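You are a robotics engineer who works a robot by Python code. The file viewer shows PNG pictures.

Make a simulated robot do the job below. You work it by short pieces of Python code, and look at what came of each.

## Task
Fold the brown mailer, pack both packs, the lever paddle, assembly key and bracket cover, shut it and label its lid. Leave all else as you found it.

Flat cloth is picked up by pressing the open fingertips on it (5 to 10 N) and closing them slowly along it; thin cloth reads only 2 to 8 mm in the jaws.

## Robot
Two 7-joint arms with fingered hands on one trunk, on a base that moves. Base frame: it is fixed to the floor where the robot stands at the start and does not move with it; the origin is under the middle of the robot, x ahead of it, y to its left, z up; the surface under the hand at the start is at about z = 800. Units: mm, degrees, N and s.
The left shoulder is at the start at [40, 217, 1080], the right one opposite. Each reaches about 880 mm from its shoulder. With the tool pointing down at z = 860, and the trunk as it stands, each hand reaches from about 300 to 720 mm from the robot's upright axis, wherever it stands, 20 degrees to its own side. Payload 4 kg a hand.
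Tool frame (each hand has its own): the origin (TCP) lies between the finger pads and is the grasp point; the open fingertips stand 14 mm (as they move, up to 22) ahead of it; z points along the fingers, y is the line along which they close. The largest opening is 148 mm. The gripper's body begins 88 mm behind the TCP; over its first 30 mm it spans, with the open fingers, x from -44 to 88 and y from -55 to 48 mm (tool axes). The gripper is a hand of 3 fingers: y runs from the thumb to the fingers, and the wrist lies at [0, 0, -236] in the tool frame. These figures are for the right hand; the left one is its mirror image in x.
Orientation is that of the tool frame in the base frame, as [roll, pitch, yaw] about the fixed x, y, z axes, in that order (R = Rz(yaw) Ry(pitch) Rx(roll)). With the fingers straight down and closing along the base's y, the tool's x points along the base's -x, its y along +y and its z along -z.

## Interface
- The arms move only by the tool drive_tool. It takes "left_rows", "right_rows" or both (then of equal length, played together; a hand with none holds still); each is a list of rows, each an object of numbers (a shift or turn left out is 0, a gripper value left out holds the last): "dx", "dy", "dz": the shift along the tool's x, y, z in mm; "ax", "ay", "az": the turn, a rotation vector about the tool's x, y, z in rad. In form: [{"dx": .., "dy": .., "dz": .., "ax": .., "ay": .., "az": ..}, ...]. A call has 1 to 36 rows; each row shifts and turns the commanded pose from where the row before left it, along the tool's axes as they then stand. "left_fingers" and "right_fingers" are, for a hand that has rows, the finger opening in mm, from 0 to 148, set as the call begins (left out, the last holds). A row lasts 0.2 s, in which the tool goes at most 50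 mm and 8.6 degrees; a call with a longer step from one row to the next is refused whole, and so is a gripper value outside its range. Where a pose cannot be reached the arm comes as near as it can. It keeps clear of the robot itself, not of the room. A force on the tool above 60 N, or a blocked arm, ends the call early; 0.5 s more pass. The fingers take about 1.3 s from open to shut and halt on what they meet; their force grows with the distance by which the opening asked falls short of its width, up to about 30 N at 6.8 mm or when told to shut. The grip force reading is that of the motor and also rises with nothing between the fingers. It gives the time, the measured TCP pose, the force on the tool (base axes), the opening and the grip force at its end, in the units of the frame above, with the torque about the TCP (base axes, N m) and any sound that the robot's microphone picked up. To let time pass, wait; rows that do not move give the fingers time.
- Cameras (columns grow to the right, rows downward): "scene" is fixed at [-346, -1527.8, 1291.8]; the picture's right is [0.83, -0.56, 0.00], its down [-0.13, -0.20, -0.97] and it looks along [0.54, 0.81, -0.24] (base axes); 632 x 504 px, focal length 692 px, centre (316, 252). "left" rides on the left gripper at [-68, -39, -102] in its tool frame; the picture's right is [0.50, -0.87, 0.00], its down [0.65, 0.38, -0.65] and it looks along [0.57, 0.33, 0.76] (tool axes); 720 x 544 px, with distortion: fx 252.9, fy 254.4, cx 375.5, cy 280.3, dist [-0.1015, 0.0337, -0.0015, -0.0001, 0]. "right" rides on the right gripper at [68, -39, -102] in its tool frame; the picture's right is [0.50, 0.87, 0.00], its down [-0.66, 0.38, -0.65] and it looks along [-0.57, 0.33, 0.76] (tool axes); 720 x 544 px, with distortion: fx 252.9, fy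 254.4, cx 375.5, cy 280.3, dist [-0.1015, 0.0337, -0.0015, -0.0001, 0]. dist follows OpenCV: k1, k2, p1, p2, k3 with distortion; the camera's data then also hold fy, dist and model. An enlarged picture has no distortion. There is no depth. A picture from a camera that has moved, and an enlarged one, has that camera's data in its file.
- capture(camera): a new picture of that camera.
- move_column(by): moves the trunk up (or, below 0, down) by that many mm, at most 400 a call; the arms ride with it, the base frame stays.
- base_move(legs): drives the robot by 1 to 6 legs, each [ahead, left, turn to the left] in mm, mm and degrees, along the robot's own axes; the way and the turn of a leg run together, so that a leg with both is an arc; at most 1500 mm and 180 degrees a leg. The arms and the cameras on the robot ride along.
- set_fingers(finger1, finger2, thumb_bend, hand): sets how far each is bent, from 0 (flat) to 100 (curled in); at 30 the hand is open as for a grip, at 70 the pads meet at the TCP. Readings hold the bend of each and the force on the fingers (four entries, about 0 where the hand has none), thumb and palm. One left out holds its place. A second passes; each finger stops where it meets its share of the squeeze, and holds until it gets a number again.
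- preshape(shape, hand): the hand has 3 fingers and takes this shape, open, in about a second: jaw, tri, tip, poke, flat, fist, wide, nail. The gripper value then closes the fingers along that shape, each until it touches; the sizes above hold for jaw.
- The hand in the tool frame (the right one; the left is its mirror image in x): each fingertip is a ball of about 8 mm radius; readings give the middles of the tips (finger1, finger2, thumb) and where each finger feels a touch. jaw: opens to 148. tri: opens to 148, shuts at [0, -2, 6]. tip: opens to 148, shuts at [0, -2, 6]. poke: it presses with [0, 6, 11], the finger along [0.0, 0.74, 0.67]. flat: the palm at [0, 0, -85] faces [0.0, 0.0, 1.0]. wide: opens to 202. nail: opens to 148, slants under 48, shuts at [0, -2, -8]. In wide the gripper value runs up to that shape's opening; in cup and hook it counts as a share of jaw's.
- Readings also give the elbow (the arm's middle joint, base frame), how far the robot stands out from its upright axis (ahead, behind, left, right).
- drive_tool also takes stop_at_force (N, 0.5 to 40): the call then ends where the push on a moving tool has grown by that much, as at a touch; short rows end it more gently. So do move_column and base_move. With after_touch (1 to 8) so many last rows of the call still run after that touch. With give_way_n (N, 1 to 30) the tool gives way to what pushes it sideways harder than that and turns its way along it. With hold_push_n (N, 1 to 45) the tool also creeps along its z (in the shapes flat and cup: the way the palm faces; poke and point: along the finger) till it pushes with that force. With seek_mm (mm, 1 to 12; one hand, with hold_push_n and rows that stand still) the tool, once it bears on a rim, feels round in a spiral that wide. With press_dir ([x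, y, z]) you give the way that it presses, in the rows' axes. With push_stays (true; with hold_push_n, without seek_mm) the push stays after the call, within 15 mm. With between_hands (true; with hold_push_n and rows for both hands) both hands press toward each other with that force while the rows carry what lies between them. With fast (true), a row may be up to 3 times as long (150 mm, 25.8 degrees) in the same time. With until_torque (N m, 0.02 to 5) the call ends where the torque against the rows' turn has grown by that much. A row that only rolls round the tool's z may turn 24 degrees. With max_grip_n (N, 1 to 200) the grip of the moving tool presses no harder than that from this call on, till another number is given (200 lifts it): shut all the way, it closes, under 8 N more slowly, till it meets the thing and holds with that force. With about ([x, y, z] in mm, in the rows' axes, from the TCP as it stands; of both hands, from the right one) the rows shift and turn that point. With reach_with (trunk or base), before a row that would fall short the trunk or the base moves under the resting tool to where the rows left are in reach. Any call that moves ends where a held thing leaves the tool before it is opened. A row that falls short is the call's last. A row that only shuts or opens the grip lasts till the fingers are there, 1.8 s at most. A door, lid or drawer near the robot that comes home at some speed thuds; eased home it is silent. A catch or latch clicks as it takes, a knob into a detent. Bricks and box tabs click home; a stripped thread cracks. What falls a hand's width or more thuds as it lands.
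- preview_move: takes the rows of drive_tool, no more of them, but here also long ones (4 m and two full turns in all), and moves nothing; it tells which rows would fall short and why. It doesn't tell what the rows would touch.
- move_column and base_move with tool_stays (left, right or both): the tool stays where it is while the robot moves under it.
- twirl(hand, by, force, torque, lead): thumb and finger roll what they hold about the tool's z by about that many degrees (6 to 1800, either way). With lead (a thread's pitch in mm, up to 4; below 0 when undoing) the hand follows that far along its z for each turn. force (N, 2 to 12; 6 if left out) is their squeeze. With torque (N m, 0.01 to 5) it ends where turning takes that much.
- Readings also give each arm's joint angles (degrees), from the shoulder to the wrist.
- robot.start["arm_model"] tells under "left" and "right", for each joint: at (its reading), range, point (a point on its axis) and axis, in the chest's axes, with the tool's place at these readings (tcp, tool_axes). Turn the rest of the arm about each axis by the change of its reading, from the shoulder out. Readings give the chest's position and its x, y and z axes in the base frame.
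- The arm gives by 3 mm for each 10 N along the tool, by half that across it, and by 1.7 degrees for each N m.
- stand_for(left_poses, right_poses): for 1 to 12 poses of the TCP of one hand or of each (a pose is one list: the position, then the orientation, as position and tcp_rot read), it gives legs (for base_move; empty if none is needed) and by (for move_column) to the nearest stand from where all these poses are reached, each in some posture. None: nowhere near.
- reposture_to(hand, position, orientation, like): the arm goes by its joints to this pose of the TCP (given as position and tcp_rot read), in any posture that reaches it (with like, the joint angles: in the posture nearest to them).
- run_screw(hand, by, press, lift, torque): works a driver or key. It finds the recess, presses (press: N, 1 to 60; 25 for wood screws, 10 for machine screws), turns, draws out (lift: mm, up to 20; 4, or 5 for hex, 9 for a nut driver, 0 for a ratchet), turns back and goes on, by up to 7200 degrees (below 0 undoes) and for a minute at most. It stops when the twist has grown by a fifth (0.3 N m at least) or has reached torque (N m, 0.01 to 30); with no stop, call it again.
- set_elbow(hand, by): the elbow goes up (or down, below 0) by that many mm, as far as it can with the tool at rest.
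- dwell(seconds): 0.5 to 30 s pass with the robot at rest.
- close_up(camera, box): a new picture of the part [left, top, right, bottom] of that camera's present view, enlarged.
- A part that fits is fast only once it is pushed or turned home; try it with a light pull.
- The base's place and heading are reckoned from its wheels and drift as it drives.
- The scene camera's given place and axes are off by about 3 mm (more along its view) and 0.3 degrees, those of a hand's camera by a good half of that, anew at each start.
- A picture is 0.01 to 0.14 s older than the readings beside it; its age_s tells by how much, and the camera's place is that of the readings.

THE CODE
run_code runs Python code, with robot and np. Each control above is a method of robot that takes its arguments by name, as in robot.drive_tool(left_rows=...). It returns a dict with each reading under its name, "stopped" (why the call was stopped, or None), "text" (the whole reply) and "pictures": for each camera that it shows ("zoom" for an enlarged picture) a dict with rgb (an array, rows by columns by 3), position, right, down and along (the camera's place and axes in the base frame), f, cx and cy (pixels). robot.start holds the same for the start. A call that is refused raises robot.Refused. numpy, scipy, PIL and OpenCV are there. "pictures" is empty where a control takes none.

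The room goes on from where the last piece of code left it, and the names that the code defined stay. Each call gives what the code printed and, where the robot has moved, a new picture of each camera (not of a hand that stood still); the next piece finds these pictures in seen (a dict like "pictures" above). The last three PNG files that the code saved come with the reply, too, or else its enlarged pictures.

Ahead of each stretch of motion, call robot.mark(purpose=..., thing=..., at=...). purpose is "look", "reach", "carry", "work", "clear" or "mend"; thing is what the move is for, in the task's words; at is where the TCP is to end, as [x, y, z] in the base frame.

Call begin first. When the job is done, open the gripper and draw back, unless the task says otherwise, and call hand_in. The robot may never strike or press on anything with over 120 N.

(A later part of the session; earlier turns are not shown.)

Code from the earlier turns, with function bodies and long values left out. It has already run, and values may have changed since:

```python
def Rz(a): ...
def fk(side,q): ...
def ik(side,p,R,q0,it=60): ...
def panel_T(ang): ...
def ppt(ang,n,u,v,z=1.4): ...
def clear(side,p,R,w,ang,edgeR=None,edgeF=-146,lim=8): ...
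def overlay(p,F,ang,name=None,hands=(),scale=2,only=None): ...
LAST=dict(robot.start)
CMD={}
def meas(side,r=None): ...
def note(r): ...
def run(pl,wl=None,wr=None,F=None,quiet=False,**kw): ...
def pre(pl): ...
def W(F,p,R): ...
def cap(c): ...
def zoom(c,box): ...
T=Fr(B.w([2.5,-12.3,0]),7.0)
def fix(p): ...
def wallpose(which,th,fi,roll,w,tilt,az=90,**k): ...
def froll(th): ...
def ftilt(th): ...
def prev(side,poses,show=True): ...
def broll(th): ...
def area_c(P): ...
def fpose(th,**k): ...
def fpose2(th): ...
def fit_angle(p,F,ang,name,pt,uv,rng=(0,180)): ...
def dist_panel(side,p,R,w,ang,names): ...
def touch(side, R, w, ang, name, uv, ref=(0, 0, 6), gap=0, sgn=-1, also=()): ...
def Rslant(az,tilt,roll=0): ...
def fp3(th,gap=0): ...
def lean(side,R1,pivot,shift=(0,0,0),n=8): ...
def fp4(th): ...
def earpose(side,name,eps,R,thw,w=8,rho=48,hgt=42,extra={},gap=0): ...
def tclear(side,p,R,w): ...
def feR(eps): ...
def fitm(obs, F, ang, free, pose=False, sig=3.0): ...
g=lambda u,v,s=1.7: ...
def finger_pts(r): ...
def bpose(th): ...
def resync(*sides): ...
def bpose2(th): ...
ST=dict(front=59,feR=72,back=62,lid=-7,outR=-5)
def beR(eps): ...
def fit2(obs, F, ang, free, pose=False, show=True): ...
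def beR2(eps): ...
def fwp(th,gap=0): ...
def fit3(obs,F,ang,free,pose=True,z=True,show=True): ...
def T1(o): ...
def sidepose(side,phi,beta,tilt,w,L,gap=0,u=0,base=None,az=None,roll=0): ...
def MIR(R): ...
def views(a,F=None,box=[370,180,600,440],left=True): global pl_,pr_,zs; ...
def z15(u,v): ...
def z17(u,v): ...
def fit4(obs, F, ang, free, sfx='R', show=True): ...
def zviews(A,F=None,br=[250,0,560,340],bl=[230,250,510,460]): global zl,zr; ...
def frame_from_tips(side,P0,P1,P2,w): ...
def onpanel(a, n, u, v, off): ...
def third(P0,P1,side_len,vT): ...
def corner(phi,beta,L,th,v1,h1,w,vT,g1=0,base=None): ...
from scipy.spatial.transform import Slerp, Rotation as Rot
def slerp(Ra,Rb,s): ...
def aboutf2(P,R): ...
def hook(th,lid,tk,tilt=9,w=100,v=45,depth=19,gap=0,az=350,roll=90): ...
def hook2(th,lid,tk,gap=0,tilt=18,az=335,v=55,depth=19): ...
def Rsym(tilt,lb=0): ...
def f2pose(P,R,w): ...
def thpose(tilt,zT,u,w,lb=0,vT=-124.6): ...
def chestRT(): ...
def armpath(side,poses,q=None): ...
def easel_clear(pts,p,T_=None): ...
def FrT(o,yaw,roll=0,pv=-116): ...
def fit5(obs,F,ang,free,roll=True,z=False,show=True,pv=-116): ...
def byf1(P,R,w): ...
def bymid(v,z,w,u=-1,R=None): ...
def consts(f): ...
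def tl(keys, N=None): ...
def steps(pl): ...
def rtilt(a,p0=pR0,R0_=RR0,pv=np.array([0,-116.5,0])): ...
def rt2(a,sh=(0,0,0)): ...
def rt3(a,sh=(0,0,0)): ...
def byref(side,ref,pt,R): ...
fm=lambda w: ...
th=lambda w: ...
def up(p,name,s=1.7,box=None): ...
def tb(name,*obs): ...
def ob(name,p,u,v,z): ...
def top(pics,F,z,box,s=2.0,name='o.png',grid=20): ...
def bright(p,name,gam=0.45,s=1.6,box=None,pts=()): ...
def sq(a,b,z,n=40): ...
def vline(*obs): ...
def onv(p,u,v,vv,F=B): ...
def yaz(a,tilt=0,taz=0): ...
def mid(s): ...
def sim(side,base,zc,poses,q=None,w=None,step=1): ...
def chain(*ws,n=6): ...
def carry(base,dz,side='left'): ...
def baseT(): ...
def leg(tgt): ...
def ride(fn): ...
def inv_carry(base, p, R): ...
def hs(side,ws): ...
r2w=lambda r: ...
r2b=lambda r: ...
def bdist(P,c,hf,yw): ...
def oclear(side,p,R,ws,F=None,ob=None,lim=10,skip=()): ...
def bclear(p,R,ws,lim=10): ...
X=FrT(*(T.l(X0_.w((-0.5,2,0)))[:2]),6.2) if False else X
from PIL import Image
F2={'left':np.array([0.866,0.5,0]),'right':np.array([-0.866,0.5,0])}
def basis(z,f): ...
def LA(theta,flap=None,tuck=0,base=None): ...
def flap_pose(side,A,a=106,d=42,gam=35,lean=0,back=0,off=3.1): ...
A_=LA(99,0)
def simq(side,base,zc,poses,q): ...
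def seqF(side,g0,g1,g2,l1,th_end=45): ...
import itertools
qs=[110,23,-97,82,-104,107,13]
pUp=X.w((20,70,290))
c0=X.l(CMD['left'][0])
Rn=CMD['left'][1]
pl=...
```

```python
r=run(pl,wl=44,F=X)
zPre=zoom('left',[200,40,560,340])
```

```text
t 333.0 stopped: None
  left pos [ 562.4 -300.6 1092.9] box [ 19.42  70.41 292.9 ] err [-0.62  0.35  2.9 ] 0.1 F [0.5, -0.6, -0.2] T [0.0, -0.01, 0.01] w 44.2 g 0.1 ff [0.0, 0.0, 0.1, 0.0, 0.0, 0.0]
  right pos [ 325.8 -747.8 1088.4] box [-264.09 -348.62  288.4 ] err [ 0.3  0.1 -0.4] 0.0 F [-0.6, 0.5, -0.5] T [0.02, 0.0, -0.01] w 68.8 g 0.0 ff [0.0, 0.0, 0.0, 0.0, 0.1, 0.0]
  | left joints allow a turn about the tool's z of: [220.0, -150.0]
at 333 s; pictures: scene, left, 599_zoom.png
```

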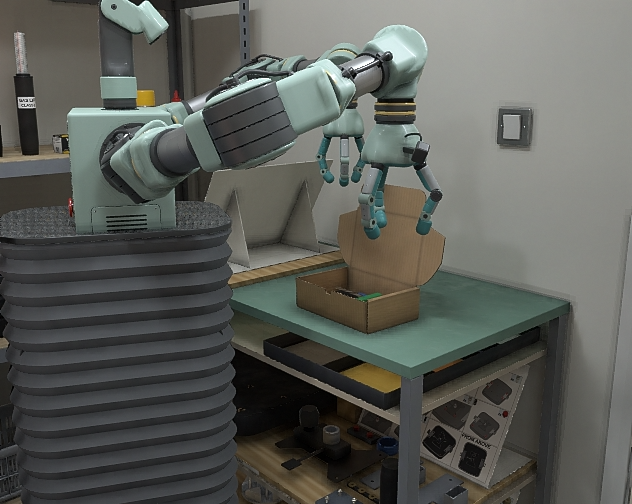

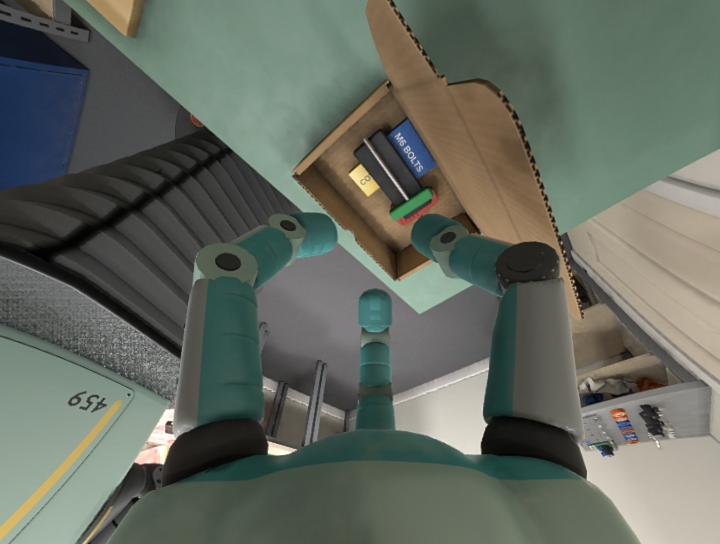

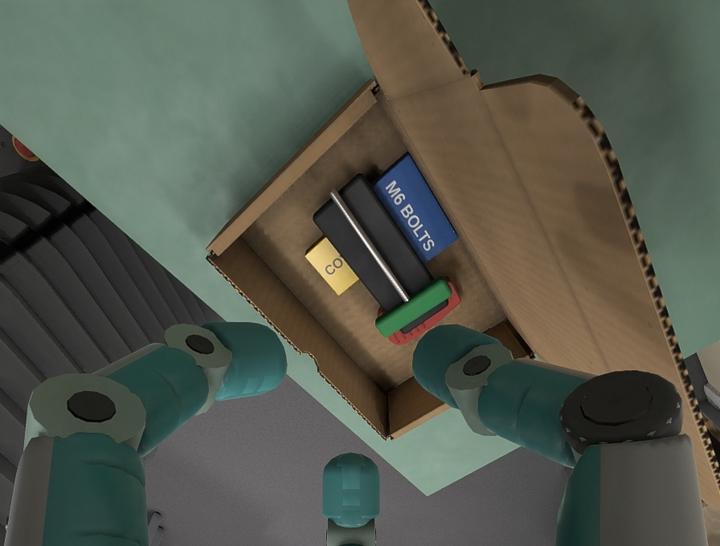

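```python
F1={'left':np.array([-0.866,0.5,0]),'right':np.array([0.866,0.5,0])}
ZH=np.array([0,0,1.])
def pitchR(e,fd=F1['left'],front=True):
    z=np.array([np.cos(np.radians(e)),0,-np.sin(np.radians(e))]); f=np.array([-np.sin(np.radians(e)),0,-np.cos(np.radians(e))])
    return basis(z,f if front else -f)@basis(ZH,fd).T
def tuck_pose(A,e,s=48,v=0,back=0,off=3.1):
    c=ppt(A,'tuck',286+s,v); R=pitchR(e)
    return c-R@(off*F1['left']+[0,0,6])-back*R[:,2],R
def notch(side,theta,flap=92,a=112,w=50,yz=232,base=None,gap=0):
    # vertical hand: f1 on the flap's outer face, f2 on the lid's outer face
    rr=(w+16)/2; R=yaz(yz); t1=R@(rr*F1['left']+[0,0,6]); t2=R@(rr*F2['left']+[0,0,6])
    A=LA(theta,flap,base=base); Rp,tp=panel_T(A)['dustL']; Rl,tl_=panel_T(A)['lid']
    lo,hi=-20,70
    for _ in range(30):
        d=(lo+hi)/2; c=Rp@np.array([142+a,104+d,-8.5])+tp; c2=c-t1+t2
        if (Rl.T@(c2-tl_))[2]>-8.5-gap: hi=d
        else: lo=d
    p=c-t1
    return (p,R) if side=='left' else (p*[1,-1,1],MIR(R))
def seqAll(side):
    o=[flap_pose(side,LA(99,0),gam=10,back=55),flap_pose(side,LA(99,0),gam=10)]
    o+=[flap_pose(side,LA(97,f),gam=10) for f in (35,70,105)]+[flap_pose(side,LA(97,90),gam=10,back=50)]
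    if side=='left':
        o+=[tuck_pose(LA(99,45,0),90,back=45),tuck_pose(LA(99,45,0),90),tuck_pose(LA(108,45,50),68),tuck_pose(LA(118,45,100),42),tuck_pose(LA(104,45,55),55,back=40)]
    o+=[notch(side,t) for t in (97,80,60,45,35)]
    if side=='left': o+=[(np.array([-70,0,190.]),pitchR(80)),(np.array([-38,0,112.]),pitchR(65)),(np.array([-35,0,88.]),pitchR(88))]
    else: o+=[(np.array([125,-60,120.]),yaz(160)),(np.array([103,-10,55.]),yaz(180))]
    return o
for base,zc in itertools.product(((-465,90,-8),(-460,50,-4),(-480,120,-12),(-460,0,0)),(1165,)):
    for side in ('left','right'):
        st_=CMD['left'] if side=='left' else (T.w((-133,-392,289)),T.R@yaz(142))
        ps=chain(st_,*[W(X,*x) for x in seqAll(side)],n=3)
        Q,E=simq(side,(base[0],base[1],base[2]),zc,ps,[112,25,-95,80,-105,118,30] if side=='left' else LAST['right_joint angles'])
        print(base,zc,side,'err',E.max().round(),'min',Q.min(0).round(),'max',Q.max(0).round())
print(np.array(robot.start['arm_model']['left']['range']))
```

```text
(-465, 90, -8) 1165 left err 0.0 min [  84.   -1. -107.   46. -158.   99.  -45.] max [112.  32. -86. 117. -99. 124. 142.]
(-465, 90, -8) 1165 right err 0.0 min [  89.    6. -111.   49. -121.   91.  -76.] max [130.  71. -99. 105. -95. 130.  83.]
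(-460, 50, -4) 1165 left err 0.0 min [  83.    0. -106.   50. -160.   99.  -50.] max [112.  32. -85. 121. -98. 123. 139.]
(-460, 50, -4) 1165 right err 0.0 min [  90.    7. -110.   60. -121.   90.  -64.] max [132.  75. -99. 114. -94. 134.  91.]
(-480, 120, -12) 1165 left err 0.0 min [  85.   -3. -108.   37. -157.   99.  -43.] max [112.  33. -88. 112. -99. 125. 143.]
(-480, 120, -12) 1165 right err 0.0 min [  89.    1. -116.   19. -118.   91. -102.] max [ 126.   64. -101.   94.  -95.  128.   75.]
(-460, 0, 0) 1165 left err 0.0 min [  81.    2. -105.   53. -161.   99.  -59.] max [112.  33. -83. 125. -98. 122. 135.]
(-460, 0, 0) 1165 right err 0.0 min [  90.    6. -107.   66. -118.   90.  -55.] max [133.  77. -99. 122. -94. 135.  98.]
[[ -66.  170.]
 [ -23.  147.]
 [-147.  147.]
 [   2.  144.]
 [-164.  164.]
 [-164.  164.]
 [-172.  172.]]
at 333 s; pictures: none, as the robot has not moved
```

```python
def labR(az,e,roll=0):
    # tool z toward azimuth az, e degrees below level; f2 underneath; roll>0 tips the hand's left side down
    z=np.array([np.cos(np.radians(e)),0,-np.sin(np.radians(e))]); f=np.array([-np.sin(np.radians(e)),0,-np.cos(np.radians(e))])
    Rr_=Rot.from_rotvec(-np.radians(roll)*z).as_matrix()
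    return Rz(az)@Rr_@basis(z,f)@basis(ZH,F2['left']).T
print((labR(0,0,30)@F2['left']).round(2))
def labseq(az=8,e=12):
    return [(X.w((-35,0,88)),X.R@pitchR(88)),(T.w((-30,200,290)),T.R@yaz(170)),(T.w((0,470,350)),T.R@labR(0,60)),(T.w((10,630,250)),T.R@labR(az,30)),(T.w((30,648,102)),T.R@labR(az,e)),(T.w((85,654,94)),T.R@labR(az,e)),
      (T.w((85,640,130)),T.R@labR(az,e)),(T.w((70,590,350)),T.R@labR(-15,e+10)),(T.w((30,330,360)),T.R@labR(-50,e+10)),(T.w((-30,80,260)),T.R@labR(-78,e,20)),(X.w((-32,8,120)),X.R@labR(-90+az,e,30))]
for base,zc in itertools.product(((-465,90,-8),(-480,120,-12),(-470,120,-5)),(1165,)):
    ps=chain(*labseq(),n=4)
    Q,E=simq('left',base,zc,ps,[90,0,-100,85,-125,100,120])
    print(base,zc,'err',E.max().round(),'min',Q.min(0).round(),'max',Q.max(0).round())
q=sim('left',(-465,90,-8),1165,chain(*labseq(),n=4),q=np.array([90,0,-100,85,-125,100,120.]),step=2)
```

```text
[ 0.   -0.5  -0.87]
(-465, 90, -8) 1165 err 0.0 min [  63.   10. -146.   99. -148.   -5. -101.] max [169. 146. -94. 134. -37. 114. 127.]
(-480, 120, -12) 1165 err 0.0 min [  60.   10. -146.   95. -154.    3.  -82.] max [164. 146. -90. 135. -87. 118. 126.]
(-470, 120, -5) 1165 err 45.0 min [  76.    2. -146.   91. -160.  -17.  -78.] max [169. 146. -96. 132. -56. 109. 123.]
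[-32.   4.  88.] err 0 [  89.   10.  -97.  100. -125.  100.  127.] elbow [-31. 282. 359.] easel 119 rack 491
[-31. 102. 189.] err 0 [ 104.   26.  -97.  112. -111.  102.   86.] elbow [-49. 382. 445.] easel 114 rack 401
[-30. 200. 290.] err 0 [ 120.   39. -100.  113. -101.  110.   34.] elbow [-107.  468.  512.] easel 164 rack 315
[-15. 335. 320.] err 0 [ 135.   58. -110.  123. -113.  113.   -3.] elbow [-198.  570.  511.] easel 133 rack 213
[  0. 470. 350.] err 0 [ 151.   81. -117.  121. -125.  114.  -53.] elbow [-297.  645.  431.] easel 114 rack 138
[  5. 550. 300.] err 0 [ 152.  103. -119.  127. -141.  105.  -59.] elbow [-359.  659.  312.] easel 89 rack 124
[ 10. 630. 250.] err 0 [ 154.  123. -121.  123. -147.   84.  -67.] elbow [-415.  625.  201.] easel 116 rack 158
[ 20. 639. 176.] err 0 [ 157.  137. -130.  120. -147.   63.  -71.] elbow [-440.  572.  126.] easel 80 rack 171
[ 30. 648. 102.] err 0 [ 157.  146. -138.  108. -135.   35.  -80.] elbow [-457.  531.   89.] easel 43 rack 163
[ 58. 651.  98.] err 0 [ 163.  145. -140.  104. -136.   36.  -82.] elbow [-428.  530.   83.] easel 42 rack 160
[ 85. 654.  94.] err 0 [ 168.  144. -143.   99. -136.   35.  -84.] elbow [-400.  530.   82.] easel 40 rack 157
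[ 85. 647. 112.] err 0 [ 168.  144. -143.  102. -141.   39.  -80.] elbow [-399.  532.   84.] easel 43 rack 164
[ 85. 640. 130.] err 0 [ 168.  143. -142.  106. -145.   42.  -77.] elbow [-396.  535.   86.] easel 45 rack 171
[ 78. 615. 240.] err 0 [ 168.  129. -134.  112. -134.   64.  -82.] elbow [-378.  597.  154.] easel 101 rack 162
[ 70. 590. 350.] err 0 [ 168.  111. -128.  107. -117.   77.  -88.] elbow [-352.  645.  255.] easel 153 rack 138
[ 50. 460. 355.] err 0 [ 169.  108. -134.  118. -104.   70.  -85.] elbow [-345.  649.  274.] easel 84 rack 134
[ 30. 330. 360.] err 0 [ 165.   92. -146.  125.  -83.   46.  -82.] elbow [-322.  657.  361.] easel 80 rack 126
[  0. 205. 310.] err 0 [ 140.   74. -144.  133.  -53.    8.  -87.] elbow [-257.  629.  439.] easel 59 rack 154
[-30.  80. 260.] err 0 [  97.   59. -112.  132.  -37.   -4.  -98.] elbow [-148.  567.  380.] easel 29 rack 216
[-29.  46. 190.] err 0 [  79.   53. -104.  126.  -42.   -5.  -98.] elbow [-123.  537.  315.] easel -18 rack 246
[-29.  12. 120.] err 0 [  63.   46.  -94.  116.  -47.    1. -101.] elbow [-122.  504.  239.] easel -20 rack 279
[-29.  12. 120.] err 0 [  63.   46.  -94.  116.  -47.    1. -101.] elbow [-122.  504.  239.] easel -20 rack 279
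  min easel -22 min rack 124 max err 0
at 333 s; pictures: none, as the robot has not moved
```

```python
C1=(-465,90,-8)
lg=leg(C1); print(lg)
robot.mark(purpose='reach',thing='brown mailer dust flaps',at=[float(x) for x in X.w(flap_pose('left',LA(99,0),gam=10)[0])])
r=ride(lambda: robot.base_move(legs=[lg],tool_stays='left'))
print(X.l(CMD['left'][0]).round(1), T.l(CMD['right'][0]).round(0), LAST['left_joint angles'])
zPost=zoom('left',[200,40,560,340])
pl_=cap('left'); pr_=cap('right')
zr=zoom('right',[250,170,450,430])
overlay(zPost,X,ST,'o1.png',scale=1.5); overlay(pl_,X,ST,'o2.png',scale=1.7); overlay(zr,X,ST,'o3.png',scale=1.5)
```

```text
[19.706286904896004, -124.67919256155118, 15.600000000000003]
None [-463.2   93.4   -7.8] [80.2, -343.7, 1165.0] []
[ 19.6  74.4 292. ] [-135. -392.  290.] [113.7, 19.0, -94.6, 91.1, -105.5, 113.4, 32.5]
at 336 s; pictures: scene, right, left, o1.png, o2.png, o3.png
```

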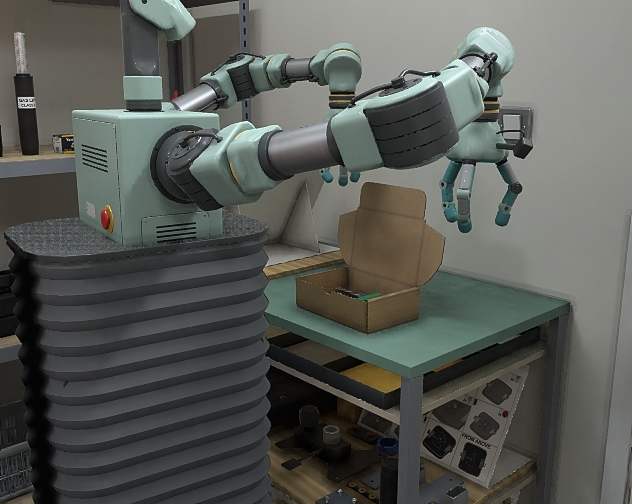

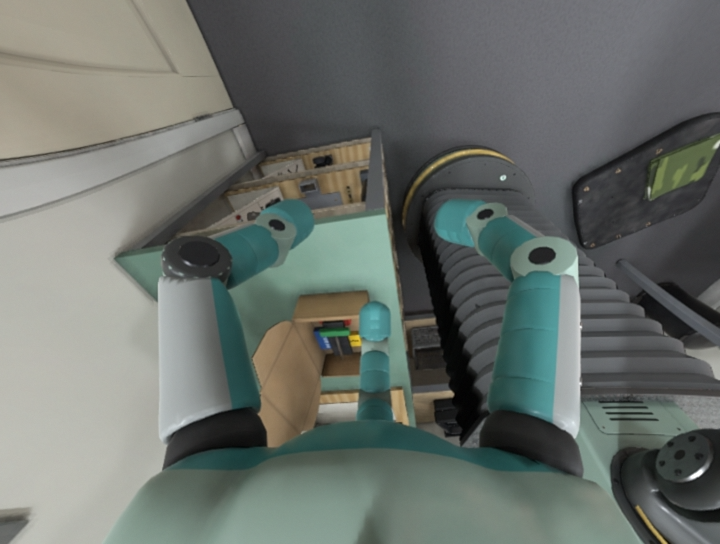

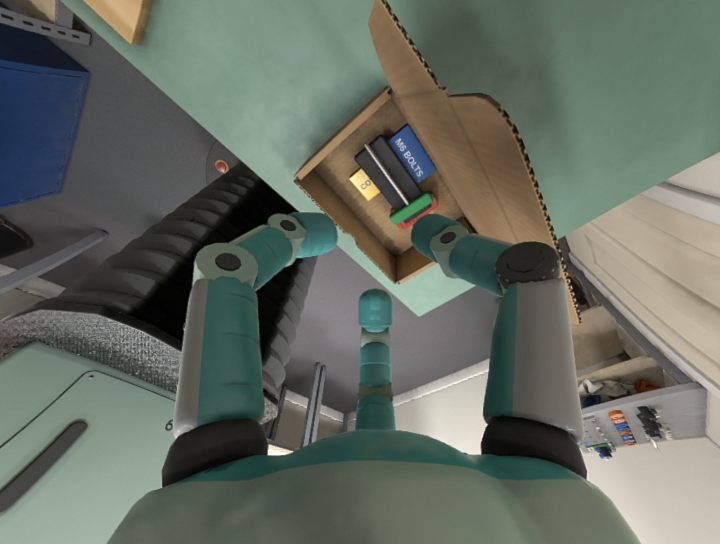

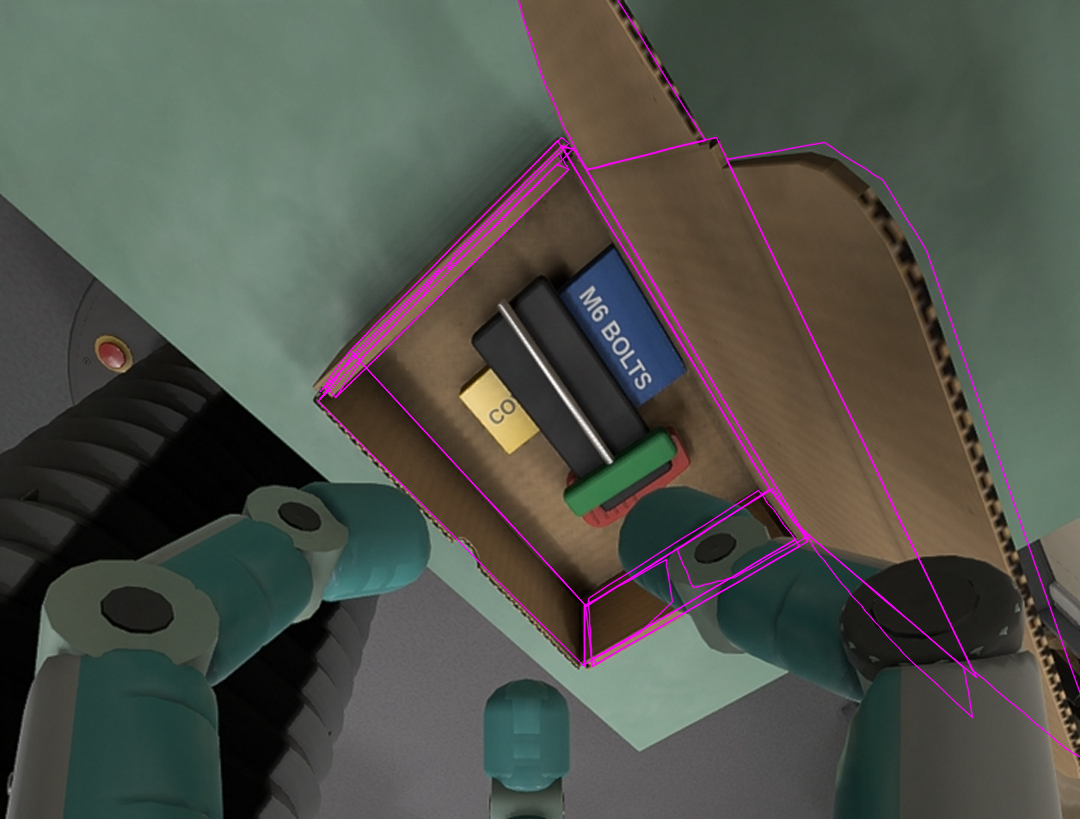

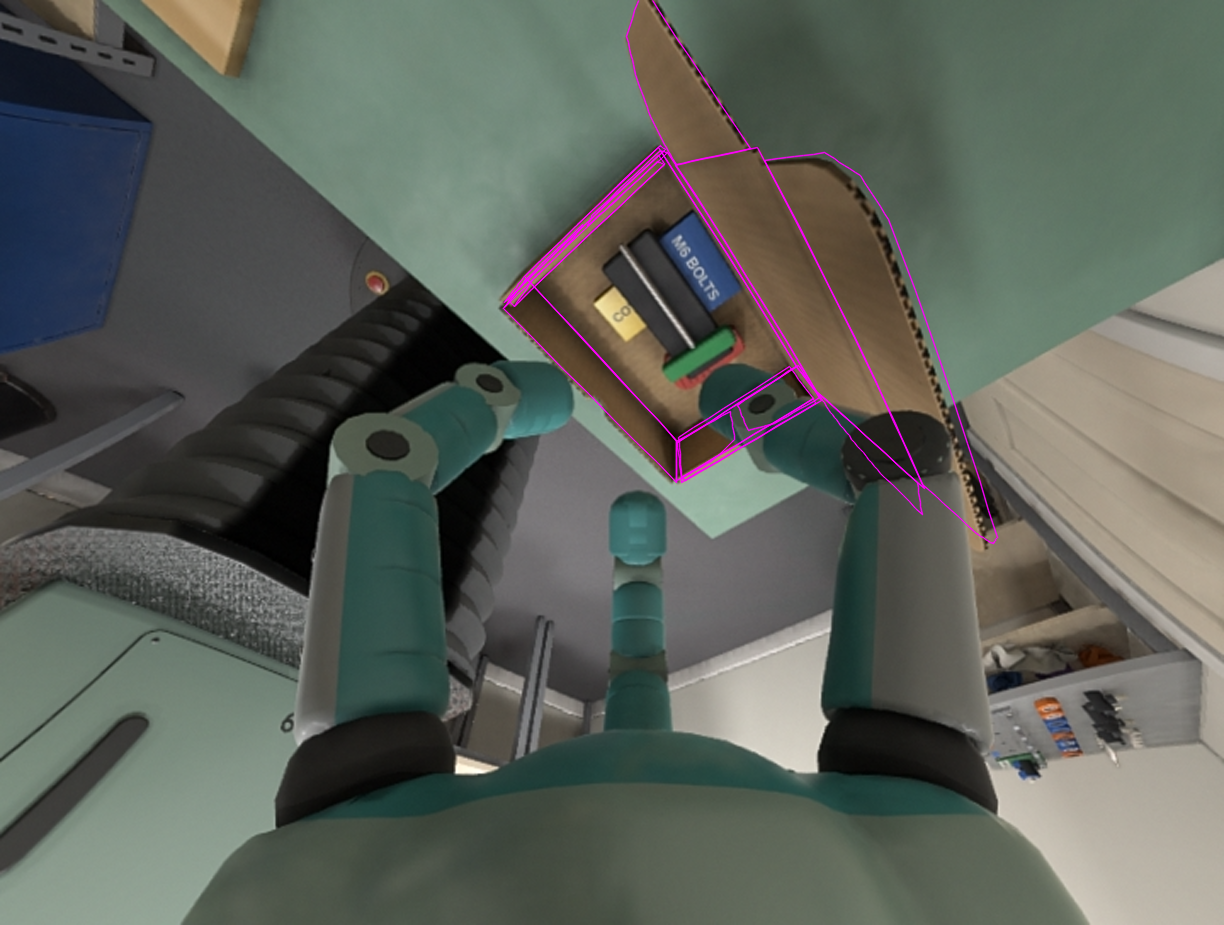

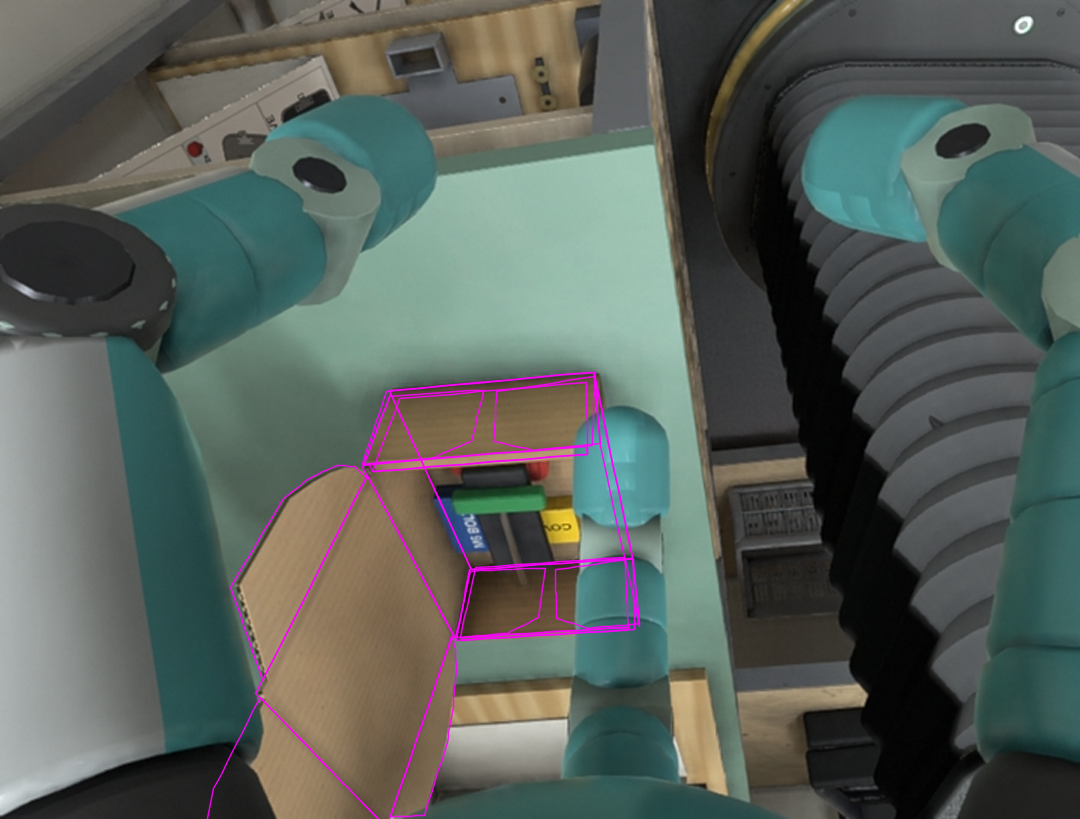

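```python
FP=dict(a=104,d=40,gam=15)
A0_=LA(99,0)
preL=flap_pose('left',A0_,back=55,**FP); preR=flap_pose('right',A0_,back=55,**FP)
print(preL[0].round(0),preR[0].round(0))
gL=flap_pose('left',A0_,**FP); gR=flap_pose('right',A0_,**FP)
midL=(np.array([70,150,282.]),slerp(X.R.T@CMD['left'][1],preL[1],0.65) if False else Slerp([0,1],Rot.from_matrix([X.R.T@CMD['left'][1],preL[1]]))(0.68).as_matrix())
midR=(np.array([45,-215,275.]),Slerp([0,1],Rot.from_matrix([X.R.T@CMD['right'][1],preR[1]]))(0.72).as_matrix())
pl=tl({'left':[(3,*CMD['left']),(12,*W(X,*midL)),(17,*W(X,*preL))],'right':[(12,*W(X,*midR)),(17,*W(X,*preR))]})
steps(pl); pre(pl)
for s in ('left','right'):
    for p,R in pl[s][6:]: 
        c=clear(s,X.l(p),X.R.T@R,44,A0_,lim=20)
        if c: print(s,X.l(p).round(0),c)
    for b in (40,20,0): print(s,'back',b,clear(s,*flap_pose(s,A0_,back=b,**FP),40,A0_,lim=12))
for f in (0,30,60,90,105): print(f,clear('left',*flap_pose('left',LA(99,f),**FP),9,LA(99,f),lim=15))
```

```text
[105. 160. 230.] [ 105. -160.  230.]
left 17 max mm 17.5 max deg 5.3
right 17 max mm 28.5 max deg 7.8
17 rows; preview: every row is in reach
left fingertips at the last pose, as now bent (base frame): [[649.0, -178.0, 1015.0], [609.0, -208.0, 1029.0], [657.0, -228.0, 1029.0]]
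right fingertips at the last pose, as now bent (base frame): [[695.0, -551.0, 1010.0], [629.0, -522.0, 1030.0], [690.0, -479.0, 1029.0]]
left back 40 {}
left back 20 {'dustL': (7.7, 'thd')}
left back 0 {'dustL': (7.7, 'thd')}
right back 40 {}
right back 20 {'dustR': (7.7, 'thd')}
right back 0 {'dustR': (7.7, 'thd')}
0 {'dustL': (-0.1, 'f1d')}
30 {'dustL': (-0.1, 'f1d')}
60 {'dustL': (-0.1, 'f1d')}
90 {'dustL': (-0.1, 'f1d')}
105 {'dustL': (-0.1, 'f1d')}
at 336 s; pictures: scene
```

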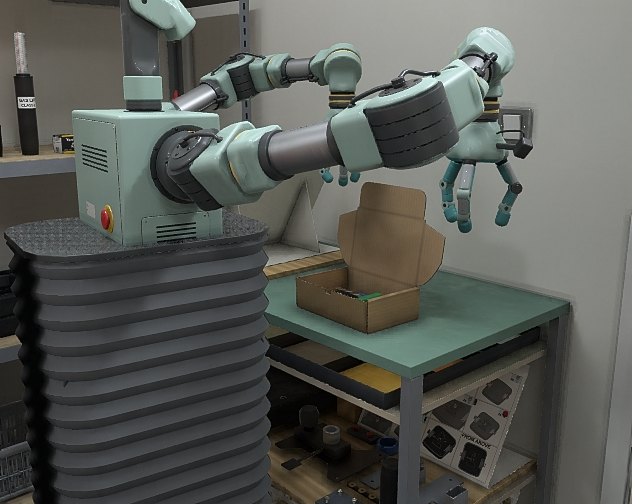

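```python
pl=tl({'left':[(3,*CMD['left']),(12,*W(X,*midL)),(17,*W(X,*preL)),(22,*W(X,*gL))],'right':[(12,*W(X,*midR)),(17,*W(X,*preR)),(22,*W(X,*gR))]})
steps(pl)
r=run(pl,wl=44,wr=44,F=X)
pl_=cap('left'); pr_=cap('right')
overlay(pl_,X,A0_,'o1.png',scale=1.5); overlay(pr_,X,A0_,'o2.png',scale=1.5)
```

```text
left 22 max mm 15.4 max deg 5.3
right 22 max mm 28.5 max deg 7.8
t 341.7 stopped: None
  left pos [ 632.4 -217.4  977.5] box [ 98.   145.56 177.5 ] err [1.38 0.16 0.18] 0.2 F [0.0, -0.8, -0.2] T [0.01, -0.02, 0.01] w 44.2 g 0.1 ff [0.0, 0.0, 0.1, 0.1, 0.1, 0.0]
  right pos [ 662.7 -504.6  976.8] box [  97.1  -143.23  176.8 ] err [ 0.24  2.36 -0.52] 0.3 F [0.4, -0.2, -0.6] T [0.01, -0.01, -0.01] w 42.8 g 0.1 ff [0.0, 0.0, 0.0, 0.0, 0.0, 0.0]
  | left joints allow a turn about the tool's z of: [130.0, -210.0]
  | right joints allow a turn about the tool's z of: [240.0, -100.0]
at 342 s; pictures: scene, right, left, o1.png, o2.png
```

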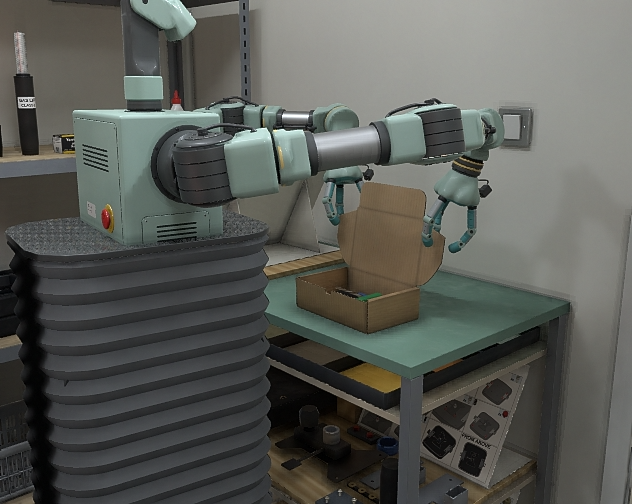

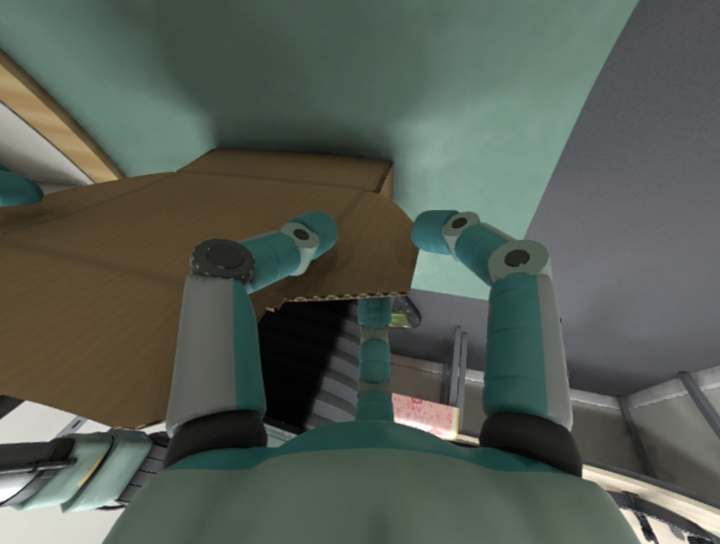

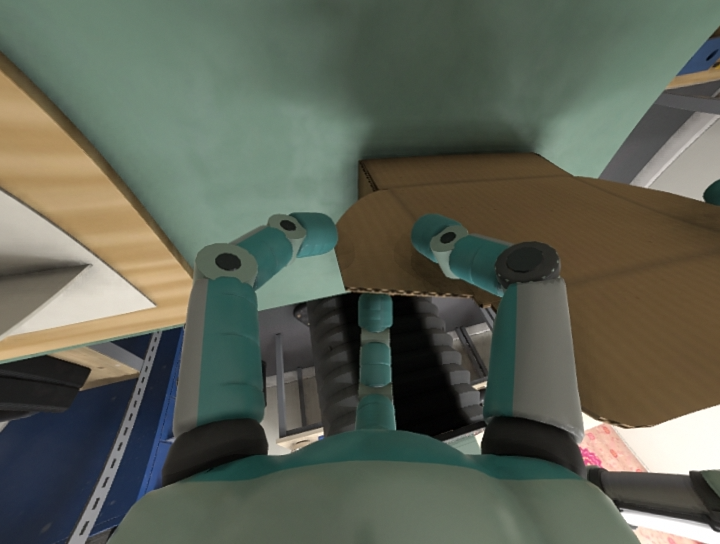

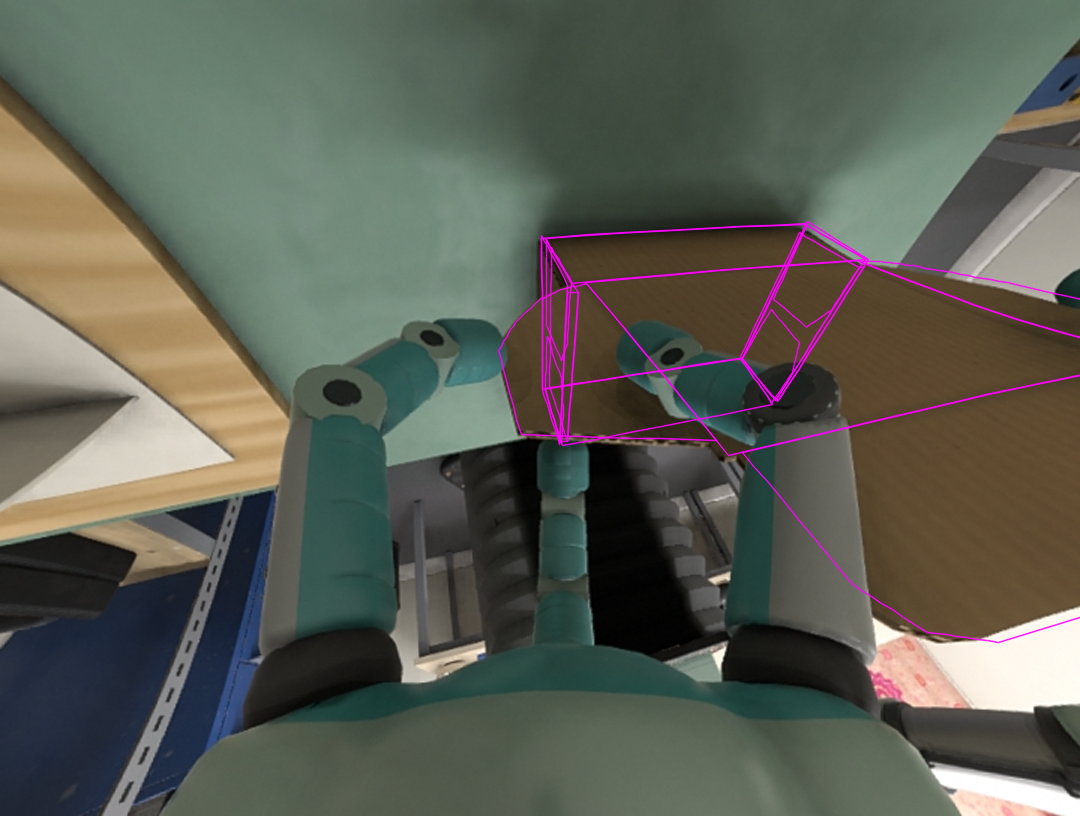

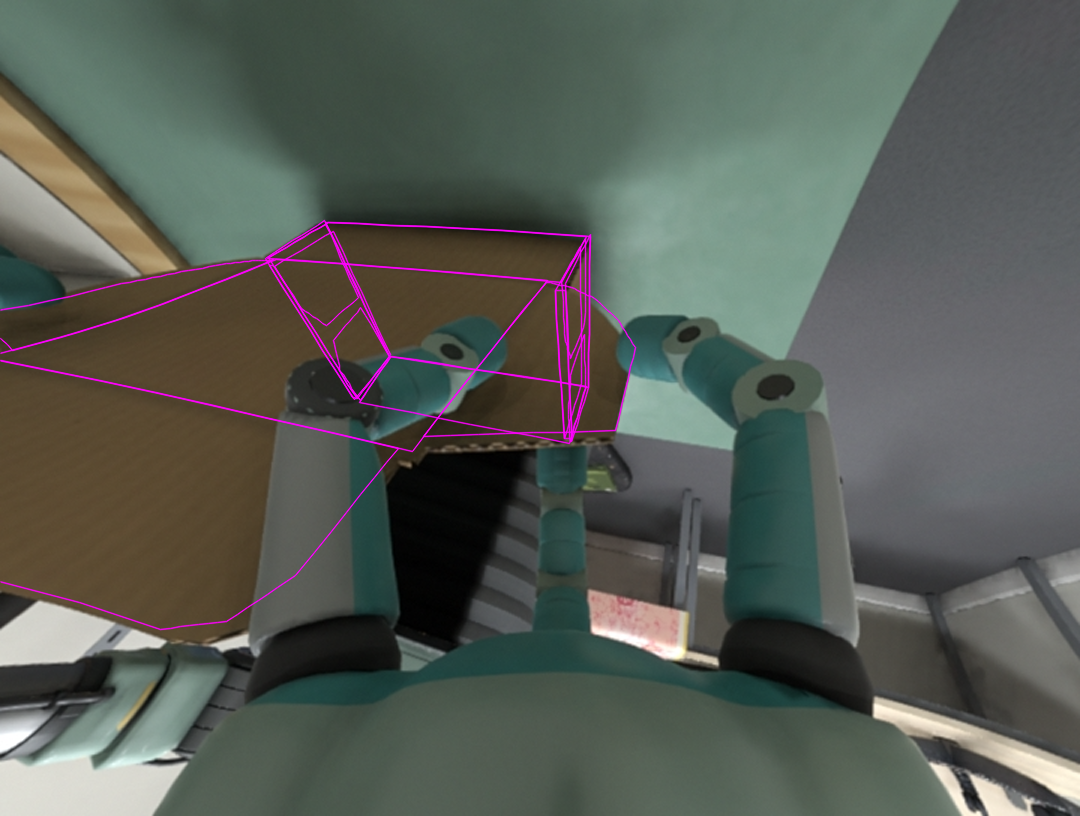

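```python
pl=tl({'left':[(2,*CMD['left'])],'right':[(2,*CMD['right'])]})
r=run(pl,wl=0,wr=0,F=X,max_grip_n=22)
for s in ('left','right'):
    p,R=meas(s); tp_=np.array(LAST[s+'_fingertips']); print(s,[X.l(p+R@t).round(1) for t in tp_])
print(ppt(A0_,'dustL',246,144).round(1))
```

```text
t 344.3 stopped: None
  left pos [ 632.4 -217.7  977. ] box [ 97.97 145.26 177.  ] err [ 1.38 -0.14 -0.32] 0.2 F [0.0, -1.0, -0.5] T [0.0, 0.03, 0.0] w 4.8 g 22.2 ff [19.3, 22.0, 0.0, 0.0, 19.8, 0.0]
  right pos [ 662.8 -504.4  976.8] box [  97.22 -143.04  176.8 ] err [ 0.34  2.56 -0.52] 0.3 F [-1.0, 0.7, -0.1] T [-0.01, 0.0, -0.05] w 2.2 g 21.7 ff [0.0, 19.6, 0.1, 0.1, 0.0, 0.1]
  | left_touch: [[-1.6, -0.1, 3.4], [3.8, 2.3, 6.6], [1.5, -4.7, 4.8]]
  | right_touch: [-, [-4.9, 3.0, 5.2], -]
  | left joints allow a turn about the tool's z of: [130.0, -210.0]
  | right joints allow a turn about the tool's z of: [240.0, -100.0]
left [array([101.2, 148.2, 171.1]), array([ 88.4, 143. , 172.3]), array([101.2, 138.8, 174.6])]
right [array([  98.8, -146.6,  170.9]), array([  85.5, -142.8,  174.4]), array([  99.4, -137.8,  172.7])]
[ 92.6 144.  172.1]
at 344 s; pictures: scene, right, left
```

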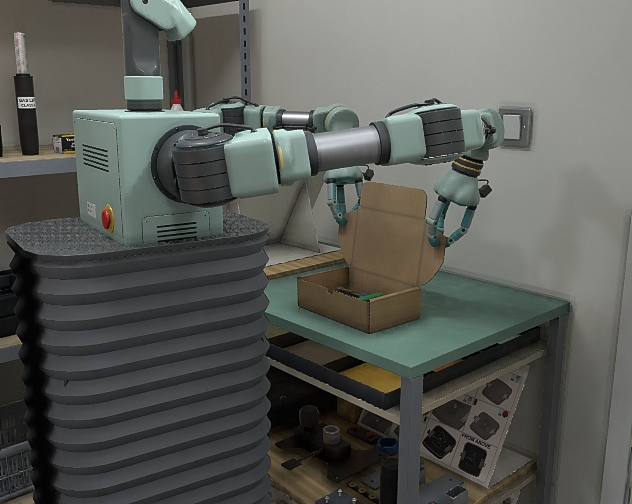

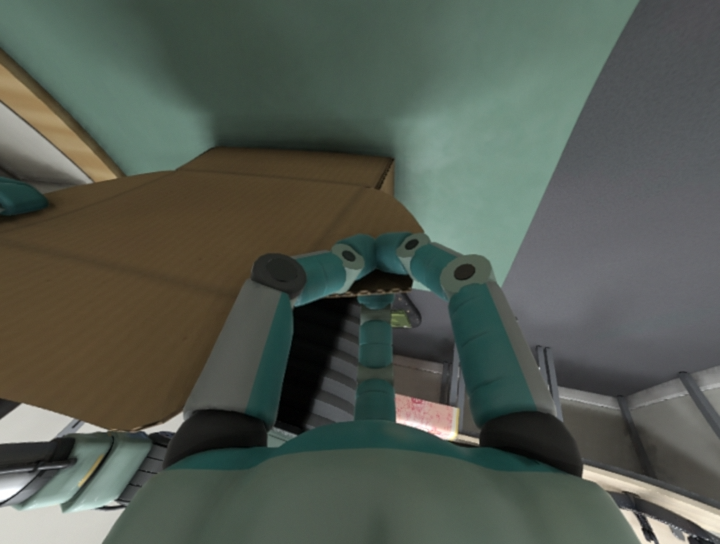

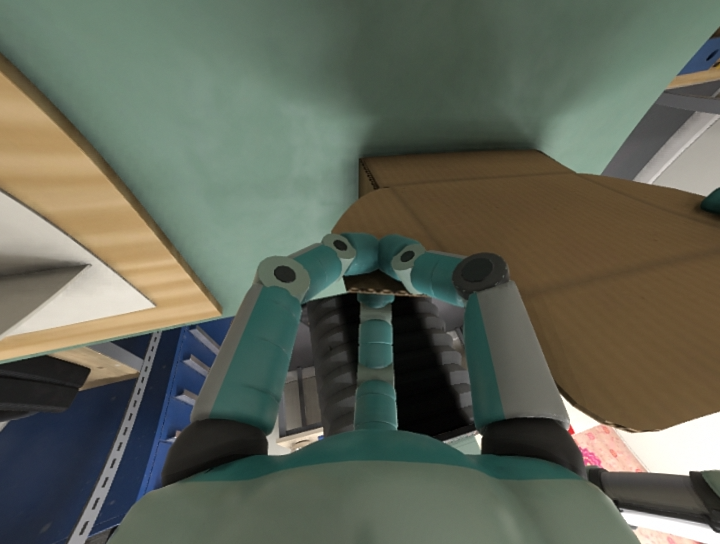

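```python
robot.mark(purpose='work',thing='brown mailer dust flaps',at=[float(x) for x in X.w(flap_pose('left',LA(99,105),**FP)[0])])
fs=[4,11,19,27,35,43,51,59,67,75,83,91,98,103,105]
pl={s:[W(X,*flap_pose(s,LA(99,f),**FP)) for f in fs] for s in ('left','right')}
steps(pl)
r=run(pl,F=X)
A1_=LA(99,105)
pl_=cap('left'); pr_=cap('right')
overlay(pl_,X,A1_,'o1.png',scale=1.5); overlay(pr_,X,A1_,'o2.png',scale=1.5)
zs=zoom('scene',[280,160,480,345]); Image.fromarray(zs['rgb']).save('o3.png')
```

```text
left 15 max mm 5.8 max deg 8.0
right 15 max mm 5.8 max deg 8.0
t 347.9 stopped: None
  left pos [ 595.6 -270.5  982.9] box [ 55.68  96.75 182.9 ] err [ 2.5   0.78 -1.31] 0.4 F [-0.2, 4.5, -1.3] T [-0.04, 0.0, 0.05] w 3.6 g 22.0 ff [0.0, 21.9, 0.0, 0.1, 26.4, 0.0]
  right pos [ 616.  -463.7  983.8] box [ 55.09 -97.53 183.8 ] err [ 2.11 -1.06 -0.41] 0.3 F [-0.2, -4.2, -0.4] T [-0.02, 0.02, -0.06] w 2.2 g 22.1 ff [0.1, 20.8, 0.1, 0.0, 30.3, 0.0]
  | left_touch: [-, [3.4, 1.8, 6.9], [1.4, -5.7, 4.3]]
  | right_touch: [-, [-4.3, 3.6, 4.5], [-1.3, -1.5, 5.0]]
  | left joints allow a turn about the tool's z of: [270.0, -110.0]
  | right joints allow a turn about the tool's z of: [120.0, -250.0]
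at 348 s; pictures: scene, right, left, o1.png, o2.png, o3.png
```

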